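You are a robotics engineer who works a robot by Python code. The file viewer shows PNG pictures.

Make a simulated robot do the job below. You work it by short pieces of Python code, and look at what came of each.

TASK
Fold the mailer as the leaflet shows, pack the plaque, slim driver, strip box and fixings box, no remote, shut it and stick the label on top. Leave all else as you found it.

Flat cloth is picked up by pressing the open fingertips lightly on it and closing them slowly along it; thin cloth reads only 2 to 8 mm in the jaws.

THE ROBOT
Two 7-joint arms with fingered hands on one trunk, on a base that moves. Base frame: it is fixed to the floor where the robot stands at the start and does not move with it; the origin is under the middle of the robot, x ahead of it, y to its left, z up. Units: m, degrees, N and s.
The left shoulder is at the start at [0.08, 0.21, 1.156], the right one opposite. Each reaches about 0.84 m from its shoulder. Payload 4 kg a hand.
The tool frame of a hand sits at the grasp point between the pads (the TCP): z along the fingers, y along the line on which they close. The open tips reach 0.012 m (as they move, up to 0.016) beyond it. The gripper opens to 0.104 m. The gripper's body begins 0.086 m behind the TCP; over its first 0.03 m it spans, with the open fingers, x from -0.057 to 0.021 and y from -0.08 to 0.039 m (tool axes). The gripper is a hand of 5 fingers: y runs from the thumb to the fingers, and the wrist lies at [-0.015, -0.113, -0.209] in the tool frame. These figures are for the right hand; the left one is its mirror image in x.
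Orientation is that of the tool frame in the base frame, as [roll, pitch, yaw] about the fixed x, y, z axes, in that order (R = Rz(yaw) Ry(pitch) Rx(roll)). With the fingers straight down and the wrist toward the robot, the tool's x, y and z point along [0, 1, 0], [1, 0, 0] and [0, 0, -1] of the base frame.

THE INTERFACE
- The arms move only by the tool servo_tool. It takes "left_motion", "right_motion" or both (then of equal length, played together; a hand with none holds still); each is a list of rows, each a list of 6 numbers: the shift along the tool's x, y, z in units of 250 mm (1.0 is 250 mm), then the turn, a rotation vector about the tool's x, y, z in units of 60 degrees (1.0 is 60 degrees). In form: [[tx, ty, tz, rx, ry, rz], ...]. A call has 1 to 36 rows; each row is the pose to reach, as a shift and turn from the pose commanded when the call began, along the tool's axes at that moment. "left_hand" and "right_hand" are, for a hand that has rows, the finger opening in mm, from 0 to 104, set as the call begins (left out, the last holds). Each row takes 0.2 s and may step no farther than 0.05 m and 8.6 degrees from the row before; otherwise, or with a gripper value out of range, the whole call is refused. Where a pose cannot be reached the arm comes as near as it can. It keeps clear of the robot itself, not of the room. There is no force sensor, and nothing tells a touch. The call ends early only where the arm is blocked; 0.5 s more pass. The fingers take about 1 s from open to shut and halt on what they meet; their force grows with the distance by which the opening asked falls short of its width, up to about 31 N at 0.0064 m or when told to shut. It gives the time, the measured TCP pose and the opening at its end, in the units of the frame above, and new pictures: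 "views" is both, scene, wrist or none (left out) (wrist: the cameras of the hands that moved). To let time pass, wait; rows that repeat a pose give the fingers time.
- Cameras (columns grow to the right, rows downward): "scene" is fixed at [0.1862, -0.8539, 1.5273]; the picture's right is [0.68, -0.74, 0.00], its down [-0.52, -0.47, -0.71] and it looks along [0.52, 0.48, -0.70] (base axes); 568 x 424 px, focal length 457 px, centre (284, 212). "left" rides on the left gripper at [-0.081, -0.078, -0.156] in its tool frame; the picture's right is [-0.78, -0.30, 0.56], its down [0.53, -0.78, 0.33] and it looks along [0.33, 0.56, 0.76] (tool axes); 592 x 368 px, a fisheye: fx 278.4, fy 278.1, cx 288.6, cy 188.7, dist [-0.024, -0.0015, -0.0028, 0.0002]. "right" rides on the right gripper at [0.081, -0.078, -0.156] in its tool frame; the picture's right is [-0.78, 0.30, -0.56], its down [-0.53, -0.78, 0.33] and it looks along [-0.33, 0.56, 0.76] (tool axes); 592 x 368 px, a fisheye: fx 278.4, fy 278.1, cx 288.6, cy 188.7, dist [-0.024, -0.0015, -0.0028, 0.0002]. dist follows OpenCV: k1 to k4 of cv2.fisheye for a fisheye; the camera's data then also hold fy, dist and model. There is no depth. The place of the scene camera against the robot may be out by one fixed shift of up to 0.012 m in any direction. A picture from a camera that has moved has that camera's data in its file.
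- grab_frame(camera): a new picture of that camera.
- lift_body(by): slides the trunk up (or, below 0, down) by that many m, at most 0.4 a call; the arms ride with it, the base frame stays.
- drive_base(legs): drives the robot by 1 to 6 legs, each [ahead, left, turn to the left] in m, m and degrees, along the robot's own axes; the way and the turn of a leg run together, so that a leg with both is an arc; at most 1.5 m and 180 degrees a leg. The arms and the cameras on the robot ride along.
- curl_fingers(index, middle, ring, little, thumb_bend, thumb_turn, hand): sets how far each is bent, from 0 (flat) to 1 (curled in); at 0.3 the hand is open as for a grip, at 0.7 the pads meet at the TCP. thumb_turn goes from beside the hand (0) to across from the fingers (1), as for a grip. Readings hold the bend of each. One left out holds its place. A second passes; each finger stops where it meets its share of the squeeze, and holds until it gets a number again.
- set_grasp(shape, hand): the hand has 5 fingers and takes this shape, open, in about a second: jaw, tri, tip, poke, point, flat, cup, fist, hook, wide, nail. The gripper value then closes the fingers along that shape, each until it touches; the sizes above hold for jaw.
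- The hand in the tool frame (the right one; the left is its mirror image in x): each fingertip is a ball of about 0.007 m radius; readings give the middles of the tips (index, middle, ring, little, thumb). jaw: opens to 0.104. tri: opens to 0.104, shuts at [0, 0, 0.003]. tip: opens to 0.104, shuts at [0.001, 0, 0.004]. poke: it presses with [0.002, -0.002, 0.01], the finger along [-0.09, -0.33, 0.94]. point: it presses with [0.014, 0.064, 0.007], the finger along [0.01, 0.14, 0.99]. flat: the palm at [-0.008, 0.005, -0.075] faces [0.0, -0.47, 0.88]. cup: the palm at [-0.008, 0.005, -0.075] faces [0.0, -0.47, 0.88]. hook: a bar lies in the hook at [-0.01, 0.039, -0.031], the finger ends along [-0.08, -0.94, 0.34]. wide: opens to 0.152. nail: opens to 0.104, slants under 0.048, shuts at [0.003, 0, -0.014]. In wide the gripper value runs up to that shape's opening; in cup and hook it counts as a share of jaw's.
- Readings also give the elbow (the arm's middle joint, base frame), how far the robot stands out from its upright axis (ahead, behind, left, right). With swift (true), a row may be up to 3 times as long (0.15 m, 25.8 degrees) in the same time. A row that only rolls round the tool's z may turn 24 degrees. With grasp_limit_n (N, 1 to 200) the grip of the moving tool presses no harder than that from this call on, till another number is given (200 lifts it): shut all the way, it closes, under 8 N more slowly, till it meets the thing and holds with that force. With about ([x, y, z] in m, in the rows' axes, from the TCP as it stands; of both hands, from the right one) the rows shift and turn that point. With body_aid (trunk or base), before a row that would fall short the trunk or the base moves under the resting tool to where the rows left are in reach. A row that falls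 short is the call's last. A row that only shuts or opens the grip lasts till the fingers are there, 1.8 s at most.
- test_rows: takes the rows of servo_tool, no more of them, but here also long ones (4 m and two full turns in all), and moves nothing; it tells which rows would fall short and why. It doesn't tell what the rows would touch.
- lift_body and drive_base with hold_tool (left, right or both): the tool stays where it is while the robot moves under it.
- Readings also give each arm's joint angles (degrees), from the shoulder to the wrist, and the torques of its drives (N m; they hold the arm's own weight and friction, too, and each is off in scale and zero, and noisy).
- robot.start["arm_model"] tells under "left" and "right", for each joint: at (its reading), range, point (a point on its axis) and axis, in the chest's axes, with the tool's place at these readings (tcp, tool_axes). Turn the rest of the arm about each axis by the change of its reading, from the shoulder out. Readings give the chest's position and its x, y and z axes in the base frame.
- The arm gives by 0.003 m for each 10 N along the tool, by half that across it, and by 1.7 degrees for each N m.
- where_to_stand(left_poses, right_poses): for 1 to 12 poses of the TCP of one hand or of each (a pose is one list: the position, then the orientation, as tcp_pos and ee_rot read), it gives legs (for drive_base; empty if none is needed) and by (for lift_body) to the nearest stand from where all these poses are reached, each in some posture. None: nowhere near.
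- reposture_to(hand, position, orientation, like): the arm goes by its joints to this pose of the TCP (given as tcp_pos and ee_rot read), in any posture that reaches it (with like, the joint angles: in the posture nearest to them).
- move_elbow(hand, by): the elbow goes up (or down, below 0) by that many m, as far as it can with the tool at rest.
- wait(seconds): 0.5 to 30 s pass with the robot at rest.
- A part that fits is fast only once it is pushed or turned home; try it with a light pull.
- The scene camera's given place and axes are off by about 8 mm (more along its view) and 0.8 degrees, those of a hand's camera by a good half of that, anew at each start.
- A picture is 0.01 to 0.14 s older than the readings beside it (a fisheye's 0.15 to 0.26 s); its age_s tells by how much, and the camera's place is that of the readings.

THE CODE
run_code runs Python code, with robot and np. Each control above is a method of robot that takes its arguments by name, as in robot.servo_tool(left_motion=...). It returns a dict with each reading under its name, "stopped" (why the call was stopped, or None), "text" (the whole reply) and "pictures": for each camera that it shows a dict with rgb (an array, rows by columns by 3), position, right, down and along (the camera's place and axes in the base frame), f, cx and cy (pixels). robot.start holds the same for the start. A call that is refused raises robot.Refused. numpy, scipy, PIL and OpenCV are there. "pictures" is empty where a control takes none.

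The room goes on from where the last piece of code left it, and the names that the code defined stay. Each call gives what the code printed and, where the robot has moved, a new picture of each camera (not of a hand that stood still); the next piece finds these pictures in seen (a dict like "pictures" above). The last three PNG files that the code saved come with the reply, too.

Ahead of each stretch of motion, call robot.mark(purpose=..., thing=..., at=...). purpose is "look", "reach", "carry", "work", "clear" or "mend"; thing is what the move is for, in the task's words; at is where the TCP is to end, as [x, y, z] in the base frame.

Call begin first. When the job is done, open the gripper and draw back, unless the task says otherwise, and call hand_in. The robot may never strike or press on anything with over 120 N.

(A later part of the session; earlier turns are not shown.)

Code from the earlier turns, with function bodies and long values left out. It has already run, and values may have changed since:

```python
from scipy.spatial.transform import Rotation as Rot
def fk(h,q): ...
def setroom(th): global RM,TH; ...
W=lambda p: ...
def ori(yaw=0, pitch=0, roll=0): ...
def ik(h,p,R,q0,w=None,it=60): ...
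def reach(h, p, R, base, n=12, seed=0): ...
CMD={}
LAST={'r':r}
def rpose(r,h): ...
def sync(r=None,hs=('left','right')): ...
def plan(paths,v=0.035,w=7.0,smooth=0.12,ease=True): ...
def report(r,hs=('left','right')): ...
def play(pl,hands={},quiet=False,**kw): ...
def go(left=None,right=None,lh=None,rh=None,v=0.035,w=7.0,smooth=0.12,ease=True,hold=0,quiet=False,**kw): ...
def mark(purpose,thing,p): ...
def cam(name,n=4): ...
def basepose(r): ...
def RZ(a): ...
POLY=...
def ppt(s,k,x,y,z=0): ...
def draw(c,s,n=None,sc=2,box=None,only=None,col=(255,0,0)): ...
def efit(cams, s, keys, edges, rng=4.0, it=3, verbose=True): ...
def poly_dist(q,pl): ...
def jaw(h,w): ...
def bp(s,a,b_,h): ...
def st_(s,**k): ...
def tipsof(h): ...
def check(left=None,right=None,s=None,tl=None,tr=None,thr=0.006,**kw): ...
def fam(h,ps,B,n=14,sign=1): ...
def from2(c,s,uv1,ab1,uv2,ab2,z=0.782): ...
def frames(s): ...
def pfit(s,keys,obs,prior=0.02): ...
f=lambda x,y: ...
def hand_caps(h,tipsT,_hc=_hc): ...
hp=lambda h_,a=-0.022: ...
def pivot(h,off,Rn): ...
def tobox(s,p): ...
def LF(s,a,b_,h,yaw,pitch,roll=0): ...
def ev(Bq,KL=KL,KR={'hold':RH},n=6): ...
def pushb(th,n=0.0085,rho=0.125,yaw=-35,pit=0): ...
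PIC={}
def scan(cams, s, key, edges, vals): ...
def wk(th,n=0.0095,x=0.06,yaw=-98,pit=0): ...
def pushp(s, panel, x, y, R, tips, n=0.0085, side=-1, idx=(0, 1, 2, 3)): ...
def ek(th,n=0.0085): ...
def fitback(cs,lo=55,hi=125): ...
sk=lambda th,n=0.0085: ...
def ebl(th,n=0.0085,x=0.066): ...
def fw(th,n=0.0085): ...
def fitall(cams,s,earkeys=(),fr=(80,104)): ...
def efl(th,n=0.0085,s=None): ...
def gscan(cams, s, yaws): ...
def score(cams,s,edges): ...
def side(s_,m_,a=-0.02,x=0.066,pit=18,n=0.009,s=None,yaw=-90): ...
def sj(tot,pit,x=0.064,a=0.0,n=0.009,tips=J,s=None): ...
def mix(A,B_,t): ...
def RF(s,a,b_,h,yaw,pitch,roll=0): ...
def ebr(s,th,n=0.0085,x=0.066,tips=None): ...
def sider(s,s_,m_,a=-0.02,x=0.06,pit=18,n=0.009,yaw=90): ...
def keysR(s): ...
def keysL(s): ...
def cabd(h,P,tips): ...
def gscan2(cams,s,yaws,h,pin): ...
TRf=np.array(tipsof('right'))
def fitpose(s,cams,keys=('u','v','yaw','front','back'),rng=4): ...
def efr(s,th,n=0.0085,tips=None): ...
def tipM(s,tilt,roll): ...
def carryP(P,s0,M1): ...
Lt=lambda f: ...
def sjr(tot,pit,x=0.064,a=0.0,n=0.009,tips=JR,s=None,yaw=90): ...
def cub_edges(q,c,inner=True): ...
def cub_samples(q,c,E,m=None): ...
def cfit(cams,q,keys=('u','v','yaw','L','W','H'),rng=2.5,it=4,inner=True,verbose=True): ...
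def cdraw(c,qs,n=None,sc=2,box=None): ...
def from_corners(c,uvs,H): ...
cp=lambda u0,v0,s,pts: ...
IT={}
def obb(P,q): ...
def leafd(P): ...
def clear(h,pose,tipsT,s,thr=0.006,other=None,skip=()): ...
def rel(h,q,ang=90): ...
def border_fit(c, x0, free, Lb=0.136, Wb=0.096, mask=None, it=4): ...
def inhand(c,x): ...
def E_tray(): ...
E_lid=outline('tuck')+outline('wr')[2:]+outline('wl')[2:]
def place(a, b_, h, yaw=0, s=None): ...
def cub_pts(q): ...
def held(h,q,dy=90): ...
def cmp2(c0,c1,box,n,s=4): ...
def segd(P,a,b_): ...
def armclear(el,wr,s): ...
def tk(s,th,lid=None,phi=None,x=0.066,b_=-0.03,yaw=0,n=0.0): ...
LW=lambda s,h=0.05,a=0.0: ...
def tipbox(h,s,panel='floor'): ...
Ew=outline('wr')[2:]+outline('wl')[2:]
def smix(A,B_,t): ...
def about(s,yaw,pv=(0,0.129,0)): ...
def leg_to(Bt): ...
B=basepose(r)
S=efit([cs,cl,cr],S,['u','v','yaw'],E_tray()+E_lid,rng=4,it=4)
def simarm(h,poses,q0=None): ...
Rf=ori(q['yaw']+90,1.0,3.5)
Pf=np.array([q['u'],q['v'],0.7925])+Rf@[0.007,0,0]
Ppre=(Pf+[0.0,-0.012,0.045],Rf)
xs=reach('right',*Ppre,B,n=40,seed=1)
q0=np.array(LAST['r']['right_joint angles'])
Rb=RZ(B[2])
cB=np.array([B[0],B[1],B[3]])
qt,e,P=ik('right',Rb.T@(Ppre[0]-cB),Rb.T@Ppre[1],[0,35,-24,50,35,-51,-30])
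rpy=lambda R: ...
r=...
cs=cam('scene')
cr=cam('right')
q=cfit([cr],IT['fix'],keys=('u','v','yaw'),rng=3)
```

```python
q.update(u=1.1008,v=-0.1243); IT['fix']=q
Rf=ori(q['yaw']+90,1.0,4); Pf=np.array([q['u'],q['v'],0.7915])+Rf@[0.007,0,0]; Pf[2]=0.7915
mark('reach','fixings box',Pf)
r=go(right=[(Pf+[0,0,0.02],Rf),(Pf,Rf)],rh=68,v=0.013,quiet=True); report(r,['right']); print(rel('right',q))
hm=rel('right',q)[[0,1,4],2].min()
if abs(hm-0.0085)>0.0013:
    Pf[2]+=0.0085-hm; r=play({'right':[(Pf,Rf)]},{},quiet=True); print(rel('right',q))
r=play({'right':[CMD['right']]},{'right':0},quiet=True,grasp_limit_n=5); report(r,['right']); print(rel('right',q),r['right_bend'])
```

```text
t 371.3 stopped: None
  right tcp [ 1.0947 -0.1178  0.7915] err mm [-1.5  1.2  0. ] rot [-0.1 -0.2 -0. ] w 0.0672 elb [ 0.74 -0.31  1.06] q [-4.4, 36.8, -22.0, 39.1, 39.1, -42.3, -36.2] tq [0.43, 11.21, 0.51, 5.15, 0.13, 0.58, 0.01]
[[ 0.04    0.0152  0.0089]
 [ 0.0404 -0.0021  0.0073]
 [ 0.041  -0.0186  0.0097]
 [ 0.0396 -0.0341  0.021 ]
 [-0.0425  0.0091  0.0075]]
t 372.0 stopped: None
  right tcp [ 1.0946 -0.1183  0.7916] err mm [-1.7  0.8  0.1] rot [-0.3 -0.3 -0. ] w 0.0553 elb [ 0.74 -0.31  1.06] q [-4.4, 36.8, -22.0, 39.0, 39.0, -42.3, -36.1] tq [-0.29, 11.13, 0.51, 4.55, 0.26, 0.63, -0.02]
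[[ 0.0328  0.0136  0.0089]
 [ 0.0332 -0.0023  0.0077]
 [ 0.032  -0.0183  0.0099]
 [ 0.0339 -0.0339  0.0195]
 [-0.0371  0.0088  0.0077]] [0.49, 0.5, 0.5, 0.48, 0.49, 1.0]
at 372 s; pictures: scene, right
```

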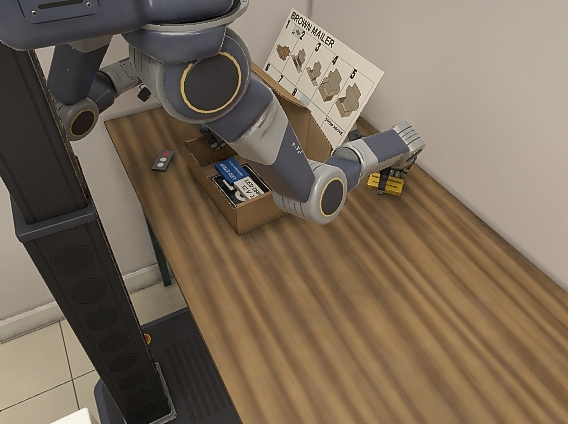

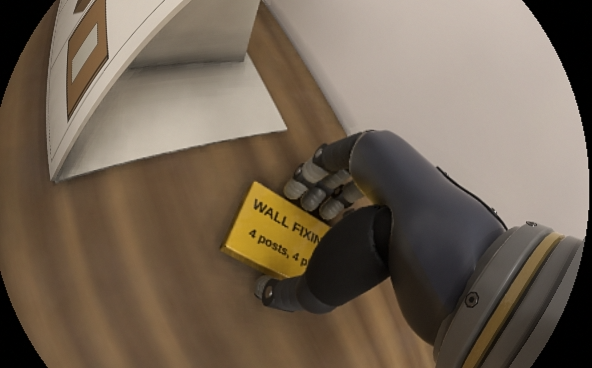

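```python
r=play({'right':[(Pf+[0,0,0.0008],Rf)]*3},{'right':0},quiet=True,grasp_limit_n=25); report(r,['right']); print(rel('right',q),r['right_bend'])
zg=rpose(r,'right')[0][2]; c0=cam('right')
if r['right_grip_width']<0.0505:
    mark('carry','fixings box',Pf+[0,0,0.02])
    r=play({'right':[(Pf+[0,0,z],Rf) for z in (0.004,0.010,0.018)]},{},quiet=True); report(r,['right']); print(rel('right',q),r['right_bend'])
    cr=cam('right'); cmp2(c0,cr,(200,150,360,320),'a.png')
```

```text
t 373.1 stopped: None
  right tcp [ 1.0945 -0.1184  0.7917] err mm [-1.7  0.6 -0.6] rot [-0.3 -0.3 -0. ] w 0.0442 elb [ 0.74 -0.31  1.06] q [-4.4, 36.9, -22.0, 39.0, 39.0, -42.4, -36.1] tq [0.65, 10.57, 0.51, 5.16, 0.22, 0.54, -0.02]
[[ 0.0271  0.0141  0.0084]
 [ 0.0274 -0.0028  0.0077]
 [ 0.0257 -0.0194  0.0109]
 [ 0.0407 -0.0351  0.0208]
 [-0.0346  0.0087  0.0084]] [0.54, 0.54, 0.55, 0.45, 0.54, 1.0]
t 374.0 stopped: None
  right tcp [ 1.0945 -0.1189  0.808 ] err mm [-1.8  0.1 -1.5] rot [-0.2 -0.2 -0. ] w 0.0413 elb [ 0.74 -0.31  1.06] q [-3.4, 36.0, -22.3, 43.6, 37.0, -45.5, -33.6] tq [0.85, 12.34, 0.88, 6.59, 0.37, 0.67, 0.04]
[[ 0.0267  0.0137  0.0247]
 [ 0.0267 -0.002   0.0252]
 [ 0.0253 -0.0198  0.0272]
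 [ 0.0377 -0.0349  0.0375]
 [-0.0335  0.0092  0.0248]] [0.54, 0.54, 0.55, 0.47, 0.55, 1.0]
at 374 s; pictures: scene, right, a.png
```

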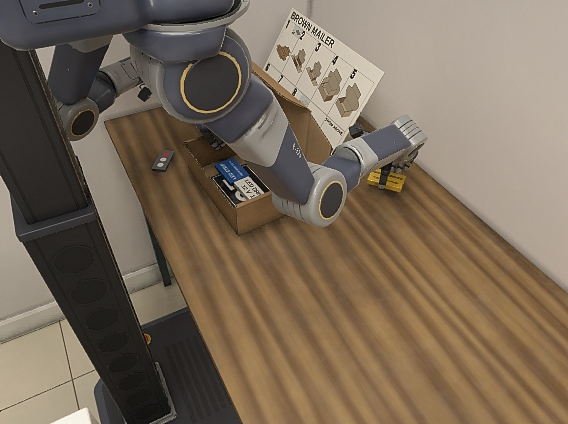

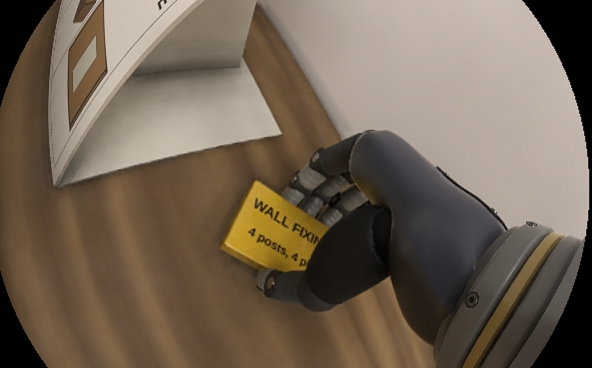

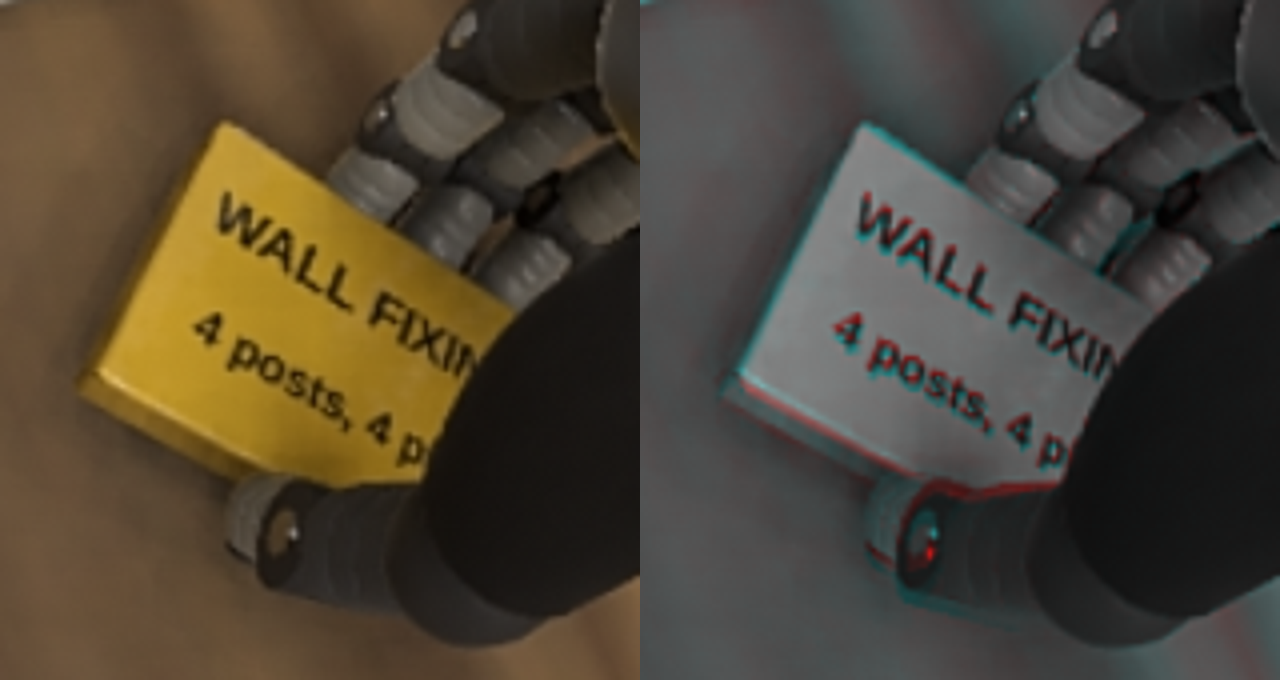

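```python
pz=rpose(r,'right')[0]
qd=dict(q,z=0.78+pz[2]-zg,u=q['u']-0.0028,v=q['v']-0.0024); offP,Rrel=held('right',qd); print(offP.round(4)); IT.pop('fix')
TLf=TRf*[-1,1,1]; eT=np.array([0,0.88,0.47]); eT/=np.linalg.norm(eT); nT=np.array([0,-eT[2],eT[1]])
def flatR(s,e,n):
    e=np.array(e,float); e/=np.linalg.norm(e); n=np.array(n,float); n-=e*(n@e); n/=np.linalg.norm(n)
    return frames(s)['floor'][:3,:3]@np.c_[np.cross(e,n),e,n]@np.c_[np.cross(eT,nT),eT,nT].T
def wingpose(h,s,th,lid,psi=None,dl=25,sq=0.0,y=0.112,sl=0.024,xt=0.057):
    sg=1 if h=='right' else -1; k='wr' if h=='right' else 'wl'; s2=st_(s,lid=lid,wl=th,wr=th); TP=TRf if h=='right' else TLf
    psi=np.interp(th,[0,60,100],[67,62,60]) if psi is None else psi; ps,d=np.radians([psi,dl])
    R=flatR(s,[np.sin(ps)*np.cos(d),sg*np.cos(ps)*np.cos(d),-np.sin(d)],[-np.cos(ps),sg*np.sin(ps),0])
    pe=ppt(s2,k,0.08,sg*y,0)-R@(TP[1]-sl*eT+(0.009-sq)*nT)          # pad on the outer edge
    pt=ppt(s2,k,xt,sg*y,-0.0085+sq)-R@TP[1]                           # tip on the outer face
    w=np.clip((th-50)/25,0,1); return (pe*(1-w)+pt*w,R),s2
Bc=(0.235,0.004,2.5,1.312)
for th,lid in ((0,0),(30,5),(60,3),(80,2),(98,2),(98,25),(98,45)):
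    PR,s2=wingpose('right',S,th,lid); PL,_=wingpose('left',S,th,lid)
    xr=reach('right',*PR,Bc,n=4); xl=reach('left',*PL,Bc,n=4)
    print(th,lid,clear('right',PR,TRf,s2,0.01,other=('left',PL,TLf)),{k:v for k,v in clear('left',PL,TLf,None,0.04).items()},[(round(y[0]),y[2].round(2).tolist()) for y in xr[:1]+xl[:1]])
print([round(y[0]) for y in reach('left',*rpose(r,'left'),Bc,n=4)[:1]],[round(y[0]) for y in reach('right',*place(0,-0.02,0.022),Bc,n=4)[:1]])
```

```text
[-0.0089 -0.0026  0.0111]
0 0 {'f0-wr': 8, 't0-wr': 2, 'f1-wr': 7, 't1-wr': 2, 't2-wr': 2} {} [(50, [0.41, -0.3, 1.04]), (23, [0.47, 0.17, 1.06])]
30 5 {'f0-wr': 7, 't0-wr': 3, 'f1-wr': 7, 't1-wr': 2, 't2-wr': 1} {} [(44, [0.37, -0.28, 1.03]), (18, [0.43, 0.16, 1.04])]
60 3 {'f0-wr': 8, 't0-wr': 1, 'f1-wr': 5, 't1-wr': 0, 't2-wr': 0} {} [(42, [0.35, -0.27, 1.02]), (17, [0.4, 0.15, 1.04])]
80 2 {'t0-wr': 0, 't1-wr': -1, 't2-wr': 5} {} [(42, [0.35, -0.26, 1.02]), (19, [0.39, 0.15, 1.03])]
98 2 {'t0-wr': 0, 't1-wr': -1, 't2-wr': 10} {} [(43, [0.35, -0.26, 1.02]), (21, [0.38, 0.15, 1.03])]
98 25 {'t0-wr': -2, 't1-wr': -1} {} [(37, [0.31, -0.21, 1.01]), (27, [0.32, 0.18, 1.01])]
98 45 {'t0-wr': -3, 't1-wr': -1} {} [(35, [0.29, -0.18, 1.01]), (43, [0.26, 0.27, 1.02])]
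[32] [62]
at 374 s; pictures: none, as the robot has not moved
```

```python
Ra=[(np.array([1.085,-0.185,0.85]),Rf),(np.array([1.03,-0.29,0.89]),ori(32,1,4)),(np.array([0.955,-0.33,0.905]),ori(18,1,4))]
TRg=np.array(tipsof('right')); check(right=Ra,s=S,tr=TRg,thr=0.05,v=0.03)
def ride(P,B0,B1):
    R0,R1=RZ(B0[2]),RZ(B1[2]); return (R1@R0.T@(P[0]-[B0[0],B0[1],0])+[B1[0],B1[1],0],R1@R0.T@P[1])
worst=99
for t in np.linspace(0,1,11):
    Bt=tuple(np.array(B)*(1-t)+np.array(Bc)*t); d=clear('right',ride(Ra[-1],B,Bt),TRg,S,0.08); print(round(t,1),min(d.items(),key=lambda x:x[1]) if d else None,end=' | '); worst=min([worst]+list(d.values()))
def leg_to(Bt):
    B0=basepose(LAST['r']); d=RZ(-(B0[2]+Bt[2])/2)[:2,:2]@(np.array(Bt[:2])-B0[:2]); return [round(float(d[0]),4),round(float(d[1]),4),round(float(Bt[2]-B0[2]),2)]
if worst>30:
    mark('carry','fixings box',ride(Ra[-1],B,Bc)[0])
    r=go(right=Ra,v=0.03,w=5,smooth=0.2); print(r['right_bend'])
```

```text
right 11 {'t0-table': (26, 0), 't1-table': (27, 0), 't2-table': (28, 0), 't3-table': (39, 0), 'tt-table': (25, 0)}
11 rows: every row is in reach
right fingertips at the last pose, as now bent (base frame): [[0.822, -0.619, 0.901], [0.822, -0.636, 0.901], [0.82, -0.653, 0.902], [0.832, -0.669, 0.914], [0.761, -0.623, 0.9]]
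0.0 None | 0.1 None | 0.2 None | 0.3 None | 0.4 ('f0-wr', 78) | 0.5 ('f0-wr', 66) | 0.6 ('f0-wr', 65) | 0.7 ('f1-wr', 73) | 0.8 None | 0.9 None | 1.0 ('t0-sr', 70) | t 377.2 stopped: None
  left tcp [0.7682 0.1558 0.8393] err mm [ 0.  -0.1 -0.1] rot [ 0.1 -0.1 -0.2] w 0.0019 elb [0.45 0.12 1.04] q [-11.5, -24.2, 45.4, 102.6, 58.8, -93.0, -134.0] tq [0.44, -1.05, 0.34, 3.99, 1.22, -0.26, -0.05]
  right tcp [ 0.9546 -0.329   0.9025] err mm [-0.4  1.  -2.5] rot [-0.  -0.2  0.5] w 0.0412 elb [ 0.58 -0.31  1.01] q [27.1, 3.3, -11.9, 101.8, 24.8, -74.8, -33.1] tq [0.1, 5.28, -0.23, 6.34, 0.51, 0.82, 0.04]
[0.54, 0.54, 0.55, 0.49, 0.55, 1.0]
at 377 s; pictures: scene, right
```

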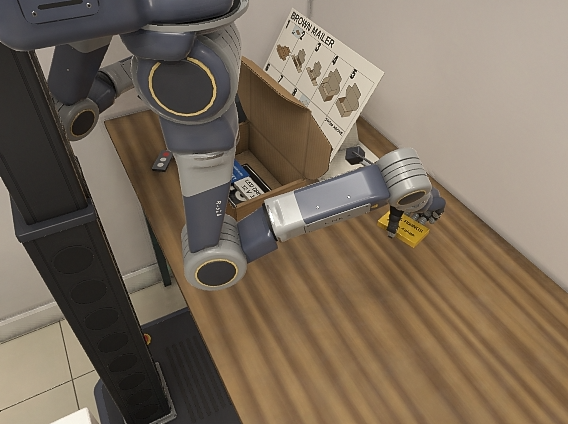

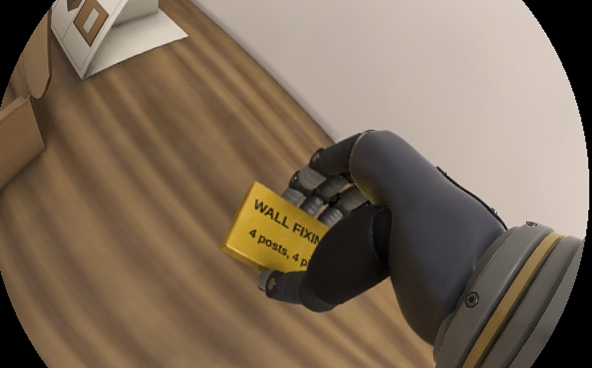

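```python
lg=leg_to(Bc); print(lg)
r=robot.drive_base(legs=[lg],hold_tool='left'); LAST['r']=r; report(r); sync(r); B=basepose(r); print(B)
cs=cam('scene'); cl=cam('left'); cr=cam('right')
S=efit([cs,cl,cr],S,['u','v','yaw'],E_tray()+E_lid,rng=4,it=4)
S=efit([cs,cl,cr],S,['u','v','yaw','lid','tuck'],E_tray()+E_lid,rng=3,it=3)
draw(cs,S,'a.png',2); draw(cr,S,'b.png',2); draw(cl,S,'c.png',2)
```

```text
[-0.2699, 0.1098, 3.5]
t 383.5 stopped: None
  left tcp [0.768  0.1574 0.8383] err mm [-0.2  1.4 -1.1] rot [ 0.1 -0.1 -0.2] w 0.0012 elb [0.43 0.18 1.04] q [-16.8, 28.7, 37.7, 62.5, 25.4, -84.7, -123.7] tq [-0.49, 8.8, -1.45, 3.87, 1.49, -0.08, -0.04]
  right tcp [ 0.6976 -0.1949  0.9035] err mm [-257.4  135.1   -1.5] rot [-0.1 -0.3  3.9] w 0.0409 elb [ 0.32 -0.2   1.01] q [27.1, 3.2, -11.8, 102.1, 24.8, -75.0, -33.2] tq [0.5, 5.1, -0.05, 6.22, 0.57, 0.73, 0.01]
(np.float64(0.23627870028858958), np.float64(0.004671807994218557), np.float64(2.5116099685843745), np.float64(1.3115))
{'u': 0.7811, 'v': 0.0307, 'yaw': 2.8567} n 623 med 0.84
{'u': 0.781, 'v': 0.0306, 'yaw': 2.755, 'lid': -0.1816, 'tuck': 56.849} n 618 med 0.76
at 384 s; pictures: scene, right, a.png, b.png, c.png
```

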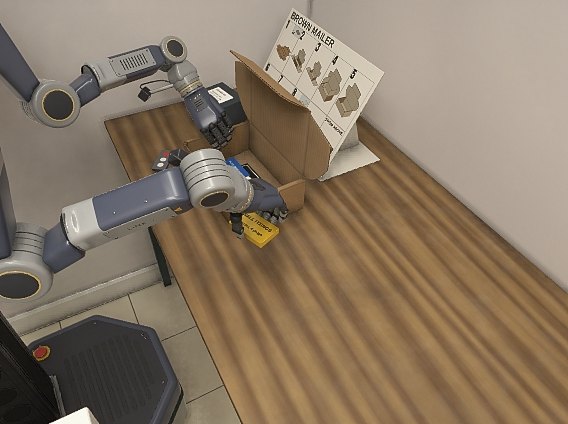

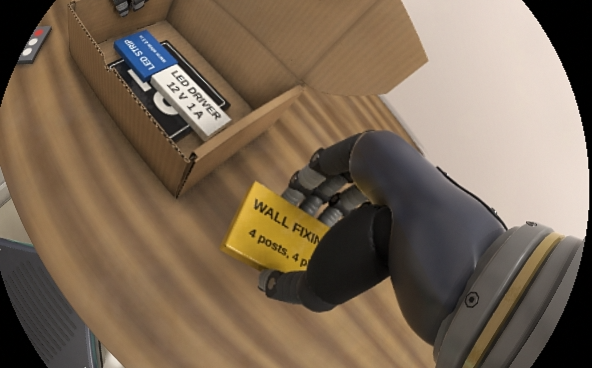

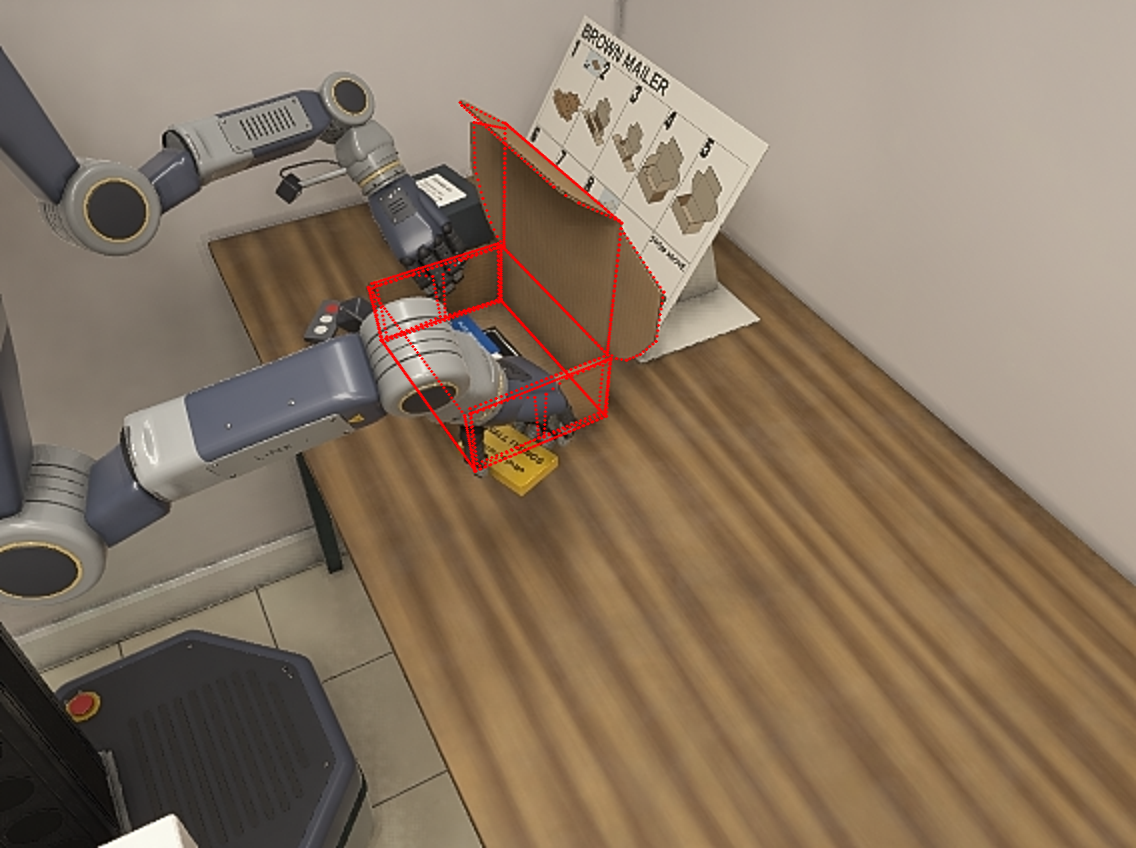

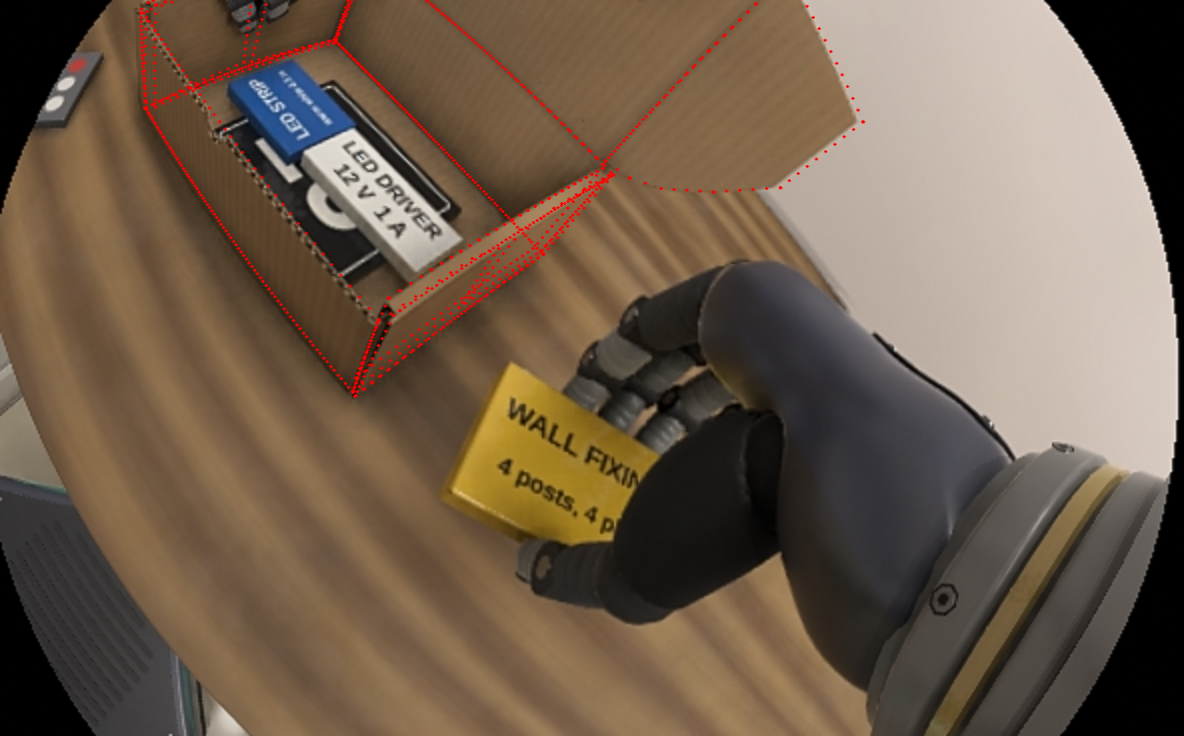

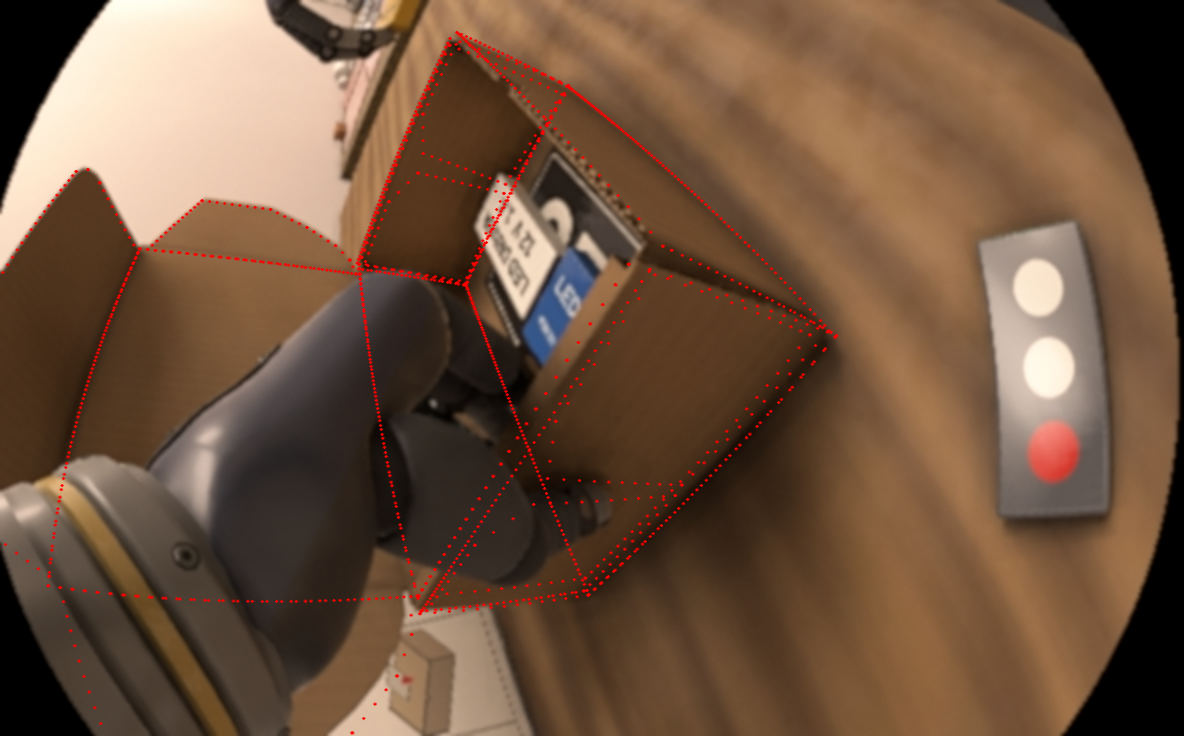

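```python
P0=CMD['right']; Pl=place(0.001,-0.025,0.021)
Ra=[place(-0.03,-0.13,0.115,8),place(-0.006,-0.04,0.112),place(0.001,-0.025,0.07),place(0.001,-0.025,0.032)]
check(right=Ra+[Pl],s=S,tr=TRg,thr=0.02,v=0.03,w=5)
pl=plan({'right':Ra},v=0.03,w=5,smooth=0.2)['right']; F=frames(S); g=np.array([[x,y,z] for x in np.linspace(-0.027,0.027,7) for y in np.linspace(-0.043,0.043,10) for z in (0,0.012)])
dm=[min(poly_dist((p_+R_@offP+g@(R_@Rrel).T-F[k][:3,3])@F[k][:3,:3],POLY[k]).min() for k in ('mr','ir','sr','front','back')) for p_,R_ in pl]; print(np.round(dm,3))
if min(dm)>0.01:
    mark('carry','fixings box',Pl[0])
    r=play({'right':pl},{},views='both'); print(r['right_bend'])
    cr=cam('right'); draw(cr,S,'b.png',2)
```

```text
right 12 {}
12 rows: every row is in reach
right fingertips at the last pose, as now bent (base frame): [[0.775, -0.246, 0.812], [0.77, -0.262, 0.812], [0.765, -0.278, 0.813], [0.768, -0.296, 0.825], [0.715, -0.235, 0.811]]
[0.04  0.024 0.021 0.023 0.023 0.022 0.028 0.045 0.053 0.055 0.055]
t 386.3 stopped: None
  left tcp [0.7681 0.1572 0.8379] err mm [ 0.2 -0.2 -0.4] rot [-0.1  0.   0.1] w 0.0012 elb [0.43 0.17 1.04] q [-16.9, 28.5, 37.8, 62.7, 25.5, -84.7, -123.7] tq [0.74, 9.18, -1.22, 3.98, 1.15, -0.04, -0.04]
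  right tcp [0.7843 0.0133 0.8248] err mm [-0.8 -0.7 -0.9] rot [-0.1 -0.  -0.1] w 0.0409 elb [ 0.42 -0.2   1.03] q [-7.6, 22.4, -26.7, 66.8, -10.7, -53.8, 40.4] tq [0.73, 9.46, 0.64, 6.7, -0.35, 0.87, -0.02]
[0.54, 0.54, 0.54, 0.5, 0.55, 1.0]
at 386 s; pictures: scene, right, b.png
```

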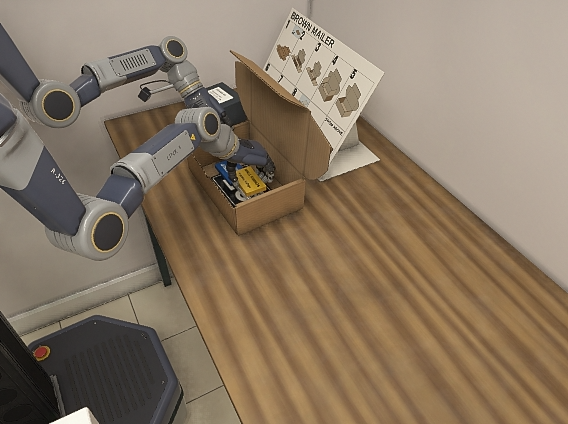

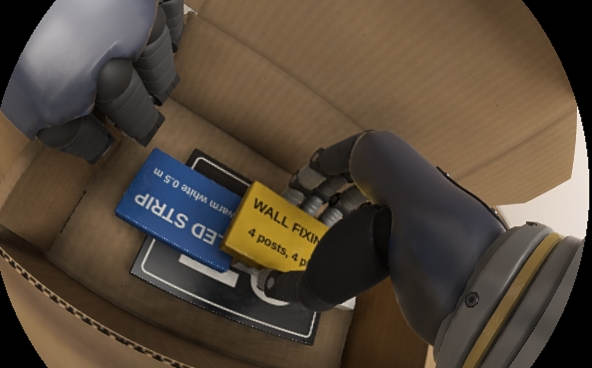

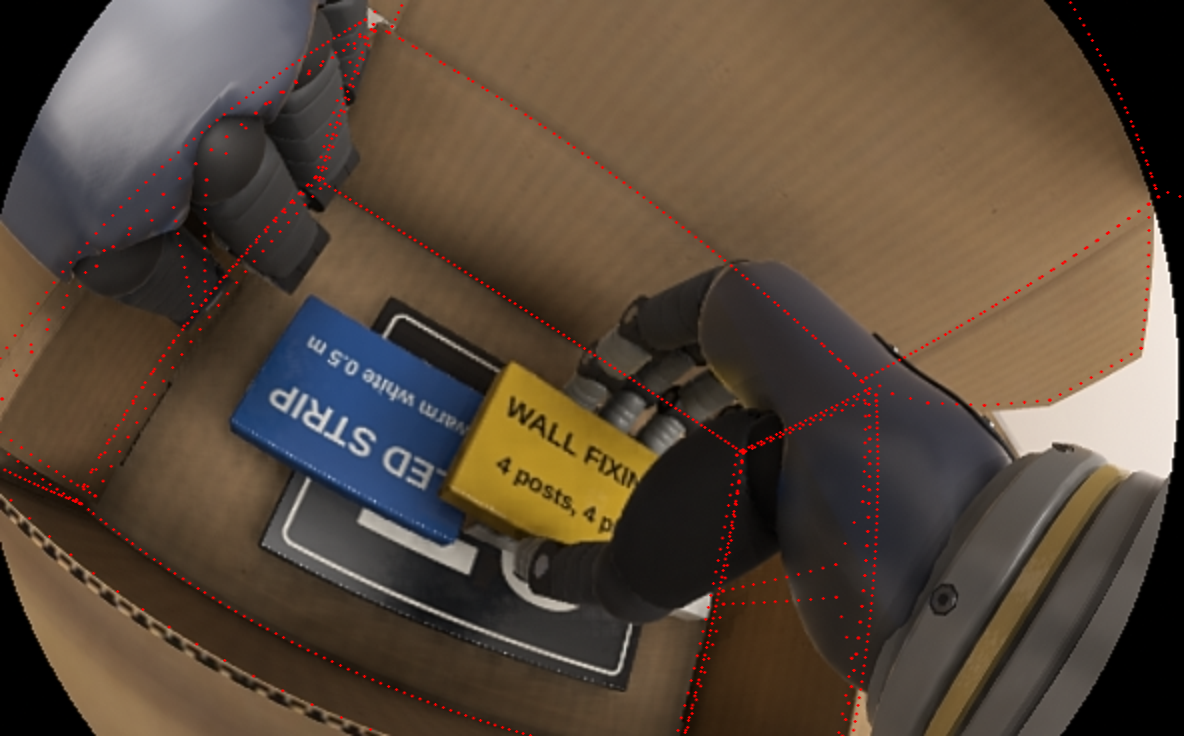

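```python
Pl2=(Pl[0]+[0,0,-0.001],Pl[1]); P0=CMD['right']
r=play({'right':[mix(P0,Pl2,t) for t in (0.5,0.88,1.0)]},{},quiet=True); report(r,['right'])
def prew(h,s,de=0.05,dn=0.02):
    P=wingpose(h,s,0,s['lid'])[0]; return (P[0]-P[1]@(de*eT+dn*nT),P[1])
R0=CMD['right']; L0=CMD['left']; WR=prew('right',S); WL=prew('left',S)
print(tobox(S,WR[0]).round(3),tobox(S,WL[0]).round(3),np.degrees(Rot.from_matrix(WR[1]@R0[1].T).magnitude()),np.degrees(Rot.from_matrix(WL[1]@L0[1].T).magnitude()))
Ra=[(R0[0]+[0,0,0.003],R0[1]),(bp(S,-0.01,-0.025,0.125),R0[1]),(bp(S,-0.03,-0.11,0.17),mix(R0,WR,0.55)[1]),WR]
La=[(L0[0]+[0,0,0.002],L0[1]),(bp(S,-0.02,0.132,0.122),L0[1]),(bp(S,-0.03,0.17,0.17),mix(L0,WL,0.55)[1]),WL]
check(left=La,right=Ra,s=S,tl=jaw('left',62),tr=jaw('right',66),thr=0.02,w=8)
for h,P,TP in (('right',WR,TRf),('left',WL,TLf)): print(clear(h,P,TP,S,0.03))
```

```text
t 387.1 stopped: None
  right tcp [0.786  0.0144 0.8183] err mm [0.8 0.4 4.6] rot [ 0.  -0.2 -0.1] w 0.0407 elb [ 0.42 -0.19  1.03] q [-7.8, 22.5, -26.7, 65.3, -11.2, -52.1, 41.1] tq [0.97, 5.87, 0.35, 2.6, -0.18, 0.26, -0.06]
[-0.006 -0.205  0.257] [-0.006  0.205  0.257] 78.47706357338501 148.0876442042039
left 22 {'wrist-lwall': (8, 18), 'link-lwall': (19, 18)}
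right 22 {}
22 rows: every row is in reach
left fingertips at the last pose, as now bent (base frame): [[0.807, -0.036, 1.041], [0.801, -0.03, 1.027], [0.796, -0.023, 1.013], [0.793, -0.006, 1.002], [0.788, -0.03, 1.043]]
right fingertips at the last pose, as now bent (base frame): [[0.71, -0.428, 1.033], [0.704, -0.43, 1.018], [0.695, -0.433, 1.003], [0.691, -0.449, 0.989], [0.657, -0.407, 1.05]]
{'t1-wr': 29}
{'t1-wl': 29, 'wrist-lwall': 10, 'link-lwall': 21}
at 387 s; pictures: scene, right
```

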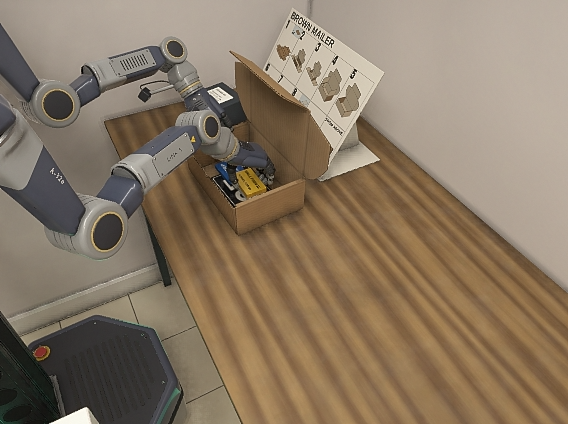

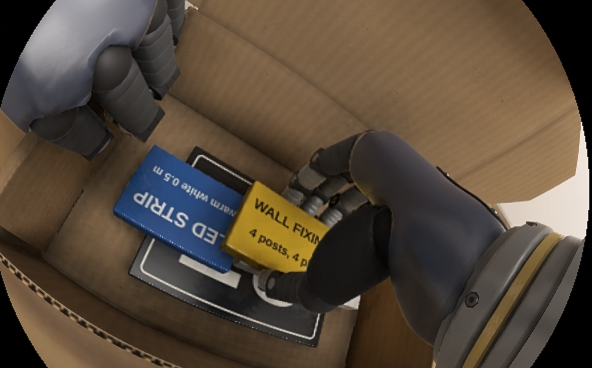

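```python
_wp=wingpose
def wingpose(h,s,th,lid,psi=None,dl=30,**k): return _wp(h,s,th,lid,psi=np.interp(th,[0,50,100],[72,68,60]) if psi is None else psi,dl=dl,**k)
def prew(h,s,da=0.055,dn=0.008):
    P=wingpose(h,s,0,s['lid'])[0]; return (P[0]-frames(s)['floor'][:3,0]*da-P[1]@(dn*nT),P[1])
WR=prew('right',S); WL=prew('left',S)
Ra=[(R0[0]+[0,0,0.006],R0[1]),(bp(S,-0.01,-0.025,0.125),R0[1]),(bp(S,-0.03,-0.11,0.18),mix(R0,WR,0.55)[1]),WR]
La=[(L0[0]+[0,0,0.002],L0[1]),(bp(S,-0.02,0.132,0.122),mix(L0,WL,0.05)[1]),(bp(S,-0.035,0.14,0.19),mix(L0,WL,0.55)[1]),WL]
check(left=La,right=Ra,s=S,tl=jaw('left',62),tr=jaw('right',66),thr=0.035,w=8)
for h,P,TP in (('right',WR,TRf),('left',WL,TLf)): print(clear(h,P,TP,S,0.05))
for th,lid in ((0,0),(30,5),(60,3),(80,2),(98,2),(98,25),(98,45)):
    PR,s2=wingpose('right',S,th,lid); PL,_=wingpose('left',S,th,lid)
    xr=reach('right',*PR,B,n=3); xl=reach('left',*PL,B,n=3)
    print(th,lid,clear('right',PR,TRf,s2,0.012,other=('left',PL,TLf)),{k:v for k,v in clear('left',PL,TLf,None,0.05).items()},[(round(y[0]),y[2].round(2).tolist()) for y in xr[:1]+xl[:1]])
```

```text
left 22 {'t0-fl': (31, 1), 't1-fl': (34, 0), 'thumb-fl': (35, 0), 'tt-fl': (26, 0), 't1-bl': (34, 0), 'tt-bl': (27, 0), 'f0-sl': (34, 0), 't0-sl': (33, 1), 'thumb-sl': (30, 0), 'tt-sl': (23, 0), 'f0-ml': (27, 0), 't0-ml': (25, 1), 't2-ml': (30, 1), 't3-ml': (32, 0), 'thumb-ml': (30, 0), 'tt-ml': (27, 1), 'f0-il': (27, 0), 't0-il': (24, 1), 't1-il': (25, 1), 't2-il': (29, 1), 't3-il': (31, 0), 'tt-il': (32, 0), 't1-sl': (34, 1), 't1-ml': (26, 1)}
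right 22 {'thumb-front': (33, 0), 'f0-back': (29, 0), 't0-back': (31, 0), 'f1-back': (20, 0), 't1-back': (22, 0), 'f2-back': (25, 0), 't2-back': (27, 0), 'f0-lid': (30, 0), 't0-lid': (32, 0), 'f1-lid': (22, 0), 't1-lid': (24, 0), 'f2-lid': (25, 0), 't2-lid': (27, 0)}
22 rows: every row is in reach
left fingertips at the last pose, as now bent (base frame): [[0.786, -0.066, 1.024], [0.778, -0.06, 1.01], [0.771, -0.052, 0.997], [0.766, -0.036, 0.987], [0.767, -0.062, 1.027]]
right fingertips at the last pose, as now bent (base frame): [[0.707, -0.393, 1.014], [0.7, -0.395, 1.0], [0.689, -0.397, 0.985], [0.683, -0.412, 0.971], [0.657, -0.367, 1.035]]
{'t0-wr': 22, 't1-wr': 23, 't2-wr': 41}
{'t0-wl': 22, 't1-wl': 23, 't2-wl': 41}
0 0 {'f0-wr': 7, 't0-wr': 2, 'f1-wr': 7, 't1-wr': 2, 't2-wr': 2} {} [(52, [0.41, -0.3, 1.04]), (25, [0.46, 0.16, 1.06])]
30 5 {'f0-wr': 6, 't0-wr': 3, 'f1-wr': 6, 't1-wr': 2, 't2-wr': 0} {} [(46, [0.37, -0.28, 1.03]), (21, [0.42, 0.15, 1.04])]
60 3 {'f0-wr': 7, 't0-wr': 1, 'f1-wr': 4, 't1-wr': 0, 't2-wr': -1} {} [(43, [0.35, -0.27, 1.02]), (21, [0.39, 0.15, 1.03])]
80 2 {'t0-wr': -1, 'f1-wr': 11, 't1-wr': -1, 't2-wr': 5} {} [(42, [0.36, -0.27, 1.02]), (19, [0.39, 0.15, 1.03])]
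98 2 {'t0-wr': -2, 't1-wr': -1, 't2-wr': 11} {} [(41, [0.36, -0.27, 1.02]), (18, [0.39, 0.15, 1.03])]
98 25 {'tt-tuck': 11, 't0-wr': -3, 't1-wr': -1, 't2-wr': 11} {} [(36, [0.32, -0.23, 1.01]), (22, [0.34, 0.16, 1.02])]
98 45 {'tt-tuck': 8, 't0-wr': -4, 't1-wr': -1, 't2-wr': 11} {} [(34, [0.3, -0.19, 1.01]), (40, [0.27, 0.24, 1.01])]
at 387 s; pictures: scene
```

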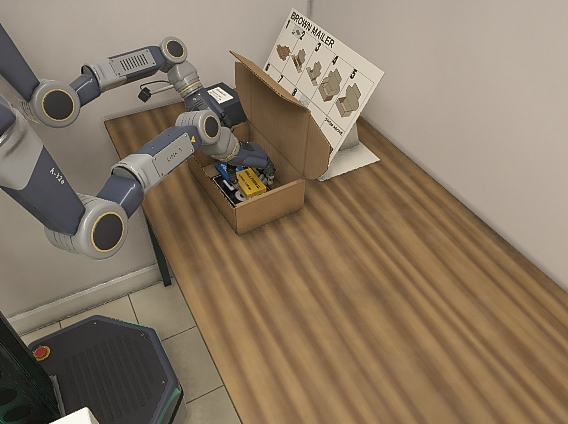

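```python
import inspect
print(S)
print([ (np.round(p,3),np.round(rpy(R),0)) for p,R in La])
print([ (np.round(p,3),np.round(rpy(R),0)) for p,R in Ra])
print(TRf,TLf)
```

```text
{'u': 0.780968657328666, 'v': 0.030634716803485687, 'yaw': 2.7550181312722346, 'tilt': 0.0, 'z': 0.782, 'front': 86, 'back': 87.5, 'lid': -0.18159433034331052, 'tuck': 56.848992428182136, 'fl': 90, 'fr': 90, 'bl': 90, 'br': 90, 'wl': 0, 'wr': 0, 'sl': 90, 'sr': 90, 'ml': 90, 'mr': 90, 'il': 90, 'ir': 90, 'roll': 0}
[(array([0.768, 0.157, 0.84 ]), array([180., -22., -23.])), (array([0.755, 0.162, 0.904]), array([176., -17., -17.])), (array([0.739, 0.169, 0.972]), array([165.,  38.,  35.])), (array([0.754, 0.199, 1.022]), array([-118.,   60.,  146.]))]
[(array([0.785, 0.014, 0.82 ]), array([179.,  -4.,  74.])), (array([0.772, 0.005, 0.907]), array([179.,  -4.,  74.])), (array([ 0.756, -0.081,  0.962]), array([-164.,  -42.,   51.])), (array([ 0.771, -0.14 ,  1.022]), array([-118.,  -60.,    2.]))]
[[ 0.0121  0.0963 -0.0252]
 [-0.0117  0.1058 -0.0192]
 [-0.0326  0.0985 -0.0241]
 [-0.0554  0.0748 -0.0354]
 [ 0.0414  0.0561 -0.0465]] [[-0.0121  0.0963 -0.0252]
 [ 0.0117  0.1058 -0.0192]
 [ 0.0326  0.0985 -0.0241]
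 [ 0.0554  0.0748 -0.0354]
 [-0.0414  0.0561 -0.0465]]
at 387 s; pictures: none, as the robot has not moved
```

```python
mark('clear','fixings box and mailer wall; on to the lid wings',WR[0])
r=go(left=La,right=Ra,lh=62,rh=66,v=[0.002,0.04,0.04,0.035],w=8,grasp_limit_n=200,views='both')
```

```text
t 392.9 stopped: None
  left tcp [0.7553 0.1988 1.0214] err mm [ 1.1 -0.2 -0.2] rot [-0.1  0.2  0.1] w 0.0625 elb [0.47 0.11 1.08] q [-29.8, 41.0, 85.7, 88.9, 22.0, -101.7, 10.1] tq [1.02, 7.64, -3.08, 2.5, 1.31, -0.12, -0.15]
  right tcp [ 0.7705 -0.1411  1.0218] err mm [-0.1 -1.5  0.2] rot [ 0.2  0.1 -0.2] w 0.0657 elb [ 0.38 -0.22  1.02] q [20.3, 15.3, 4.2, 88.6, 57.9, -79.8, 34.9] tq [0.45, 8.33, -0.1, 5.92, 0.97, 0.41, -0.04]
at 393 s; pictures: scene, right, left
```

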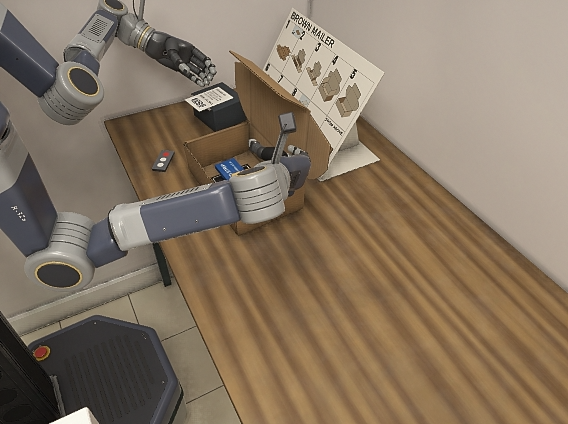

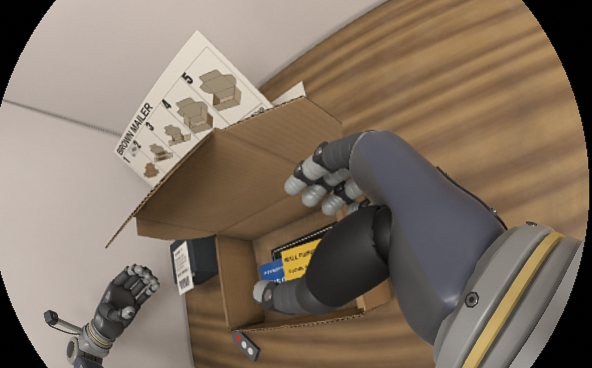

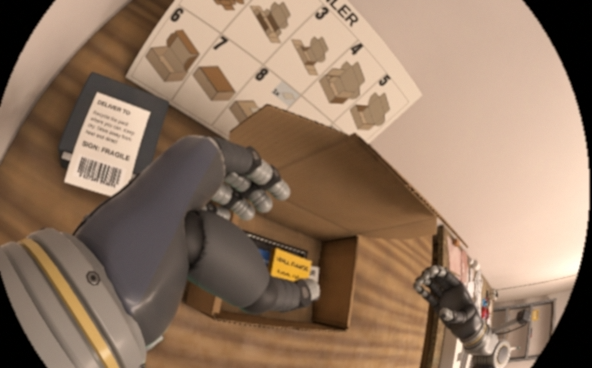

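```python
mark('reach','lid wings of the mailer',WR[0])
robot.set_grasp(shape='flat',hand='left'); r=robot.set_grasp(shape='flat',hand='right'); LAST['r']=r
cs=cam('scene',3); cl=cam('left',3); cr=cam('right',3)
PIC['sw0']=cs; PIC['lw0']=cl; PIC['rw0']=cr
print(E_lid); print(Ew); print(E_tray())
draw(cs,S,'a.png',4,(160,30,360,250)); draw(cl,S,'b.png',2); draw(cr,S,'c.png',2)
```

```text
[('tuck', (0, -0.118), (0.06, -0.118)), ('tuck', (0.06, -0.118), (0.074, -0.112)), ('tuck', (0.074, -0.112), (0.08, -0.098)), ('tuck', (0.08, -0.098), (0.08, 0.098)), ('tuck', (0.08, 0.098), (0.074, 0.112)), ('tuck', (0.074, 0.112), (0.06, 0.118)), ('tuck', (0.06, 0.118), (0, 0.118)), ('wr', (0.036, 0.018), (0.058, 0.042)), ('wr', (0.058, 0.042), (0.08, 0.075)), ('wr', (0.08, 0.075), (0.08, 0.136)), ('wr', (0.08, 0.136), (0, 0.163)), ('wl', (0.036, -0.018), (0.058, -0.042)), ('wl', (0.058, -0.042), (0.08, -0.075)), ('wl', (0.08, -0.075), (0.08, -0.136)), ('wl', (0.08, -0.136), (0, -0.163))]
[('wr', (0.036, 0.018), (0.058, 0.042)), ('wr', (0.058, 0.042), (0.08, 0.075)), ('wr', (0.08, 0.075), (0.08, 0.136)), ('wr', (0.08, 0.136), (0, 0.163)), ('wl', (0.036, -0.018), (0.058, -0.042)), ('wl', (0.058, -0.042), (0.08, -0.075)), ('wl', (0.08, -0.075), (0.08, -0.136)), ('wl', (0.08, -0.136), (0, -0.163))]
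[('front', (0.088, -0.13), (0.088, -0.02)), ('front', (0.088, 0.02), (0.088, 0.13)), ('sr', (0, -0.085), (0, 0.085)), ('sr', (0, 0.0875), (0.0895, 0.0875)), ('sr', (0, -0.0875), (0.0895, -0.0875)), ('sl', (0.0895, -0.08), (0.0895, 0.08)), ('back', (0, -0.06), (0, 0.1))]
at 395 s; pictures: scene, right, left, a.png, b.png, c.png
```

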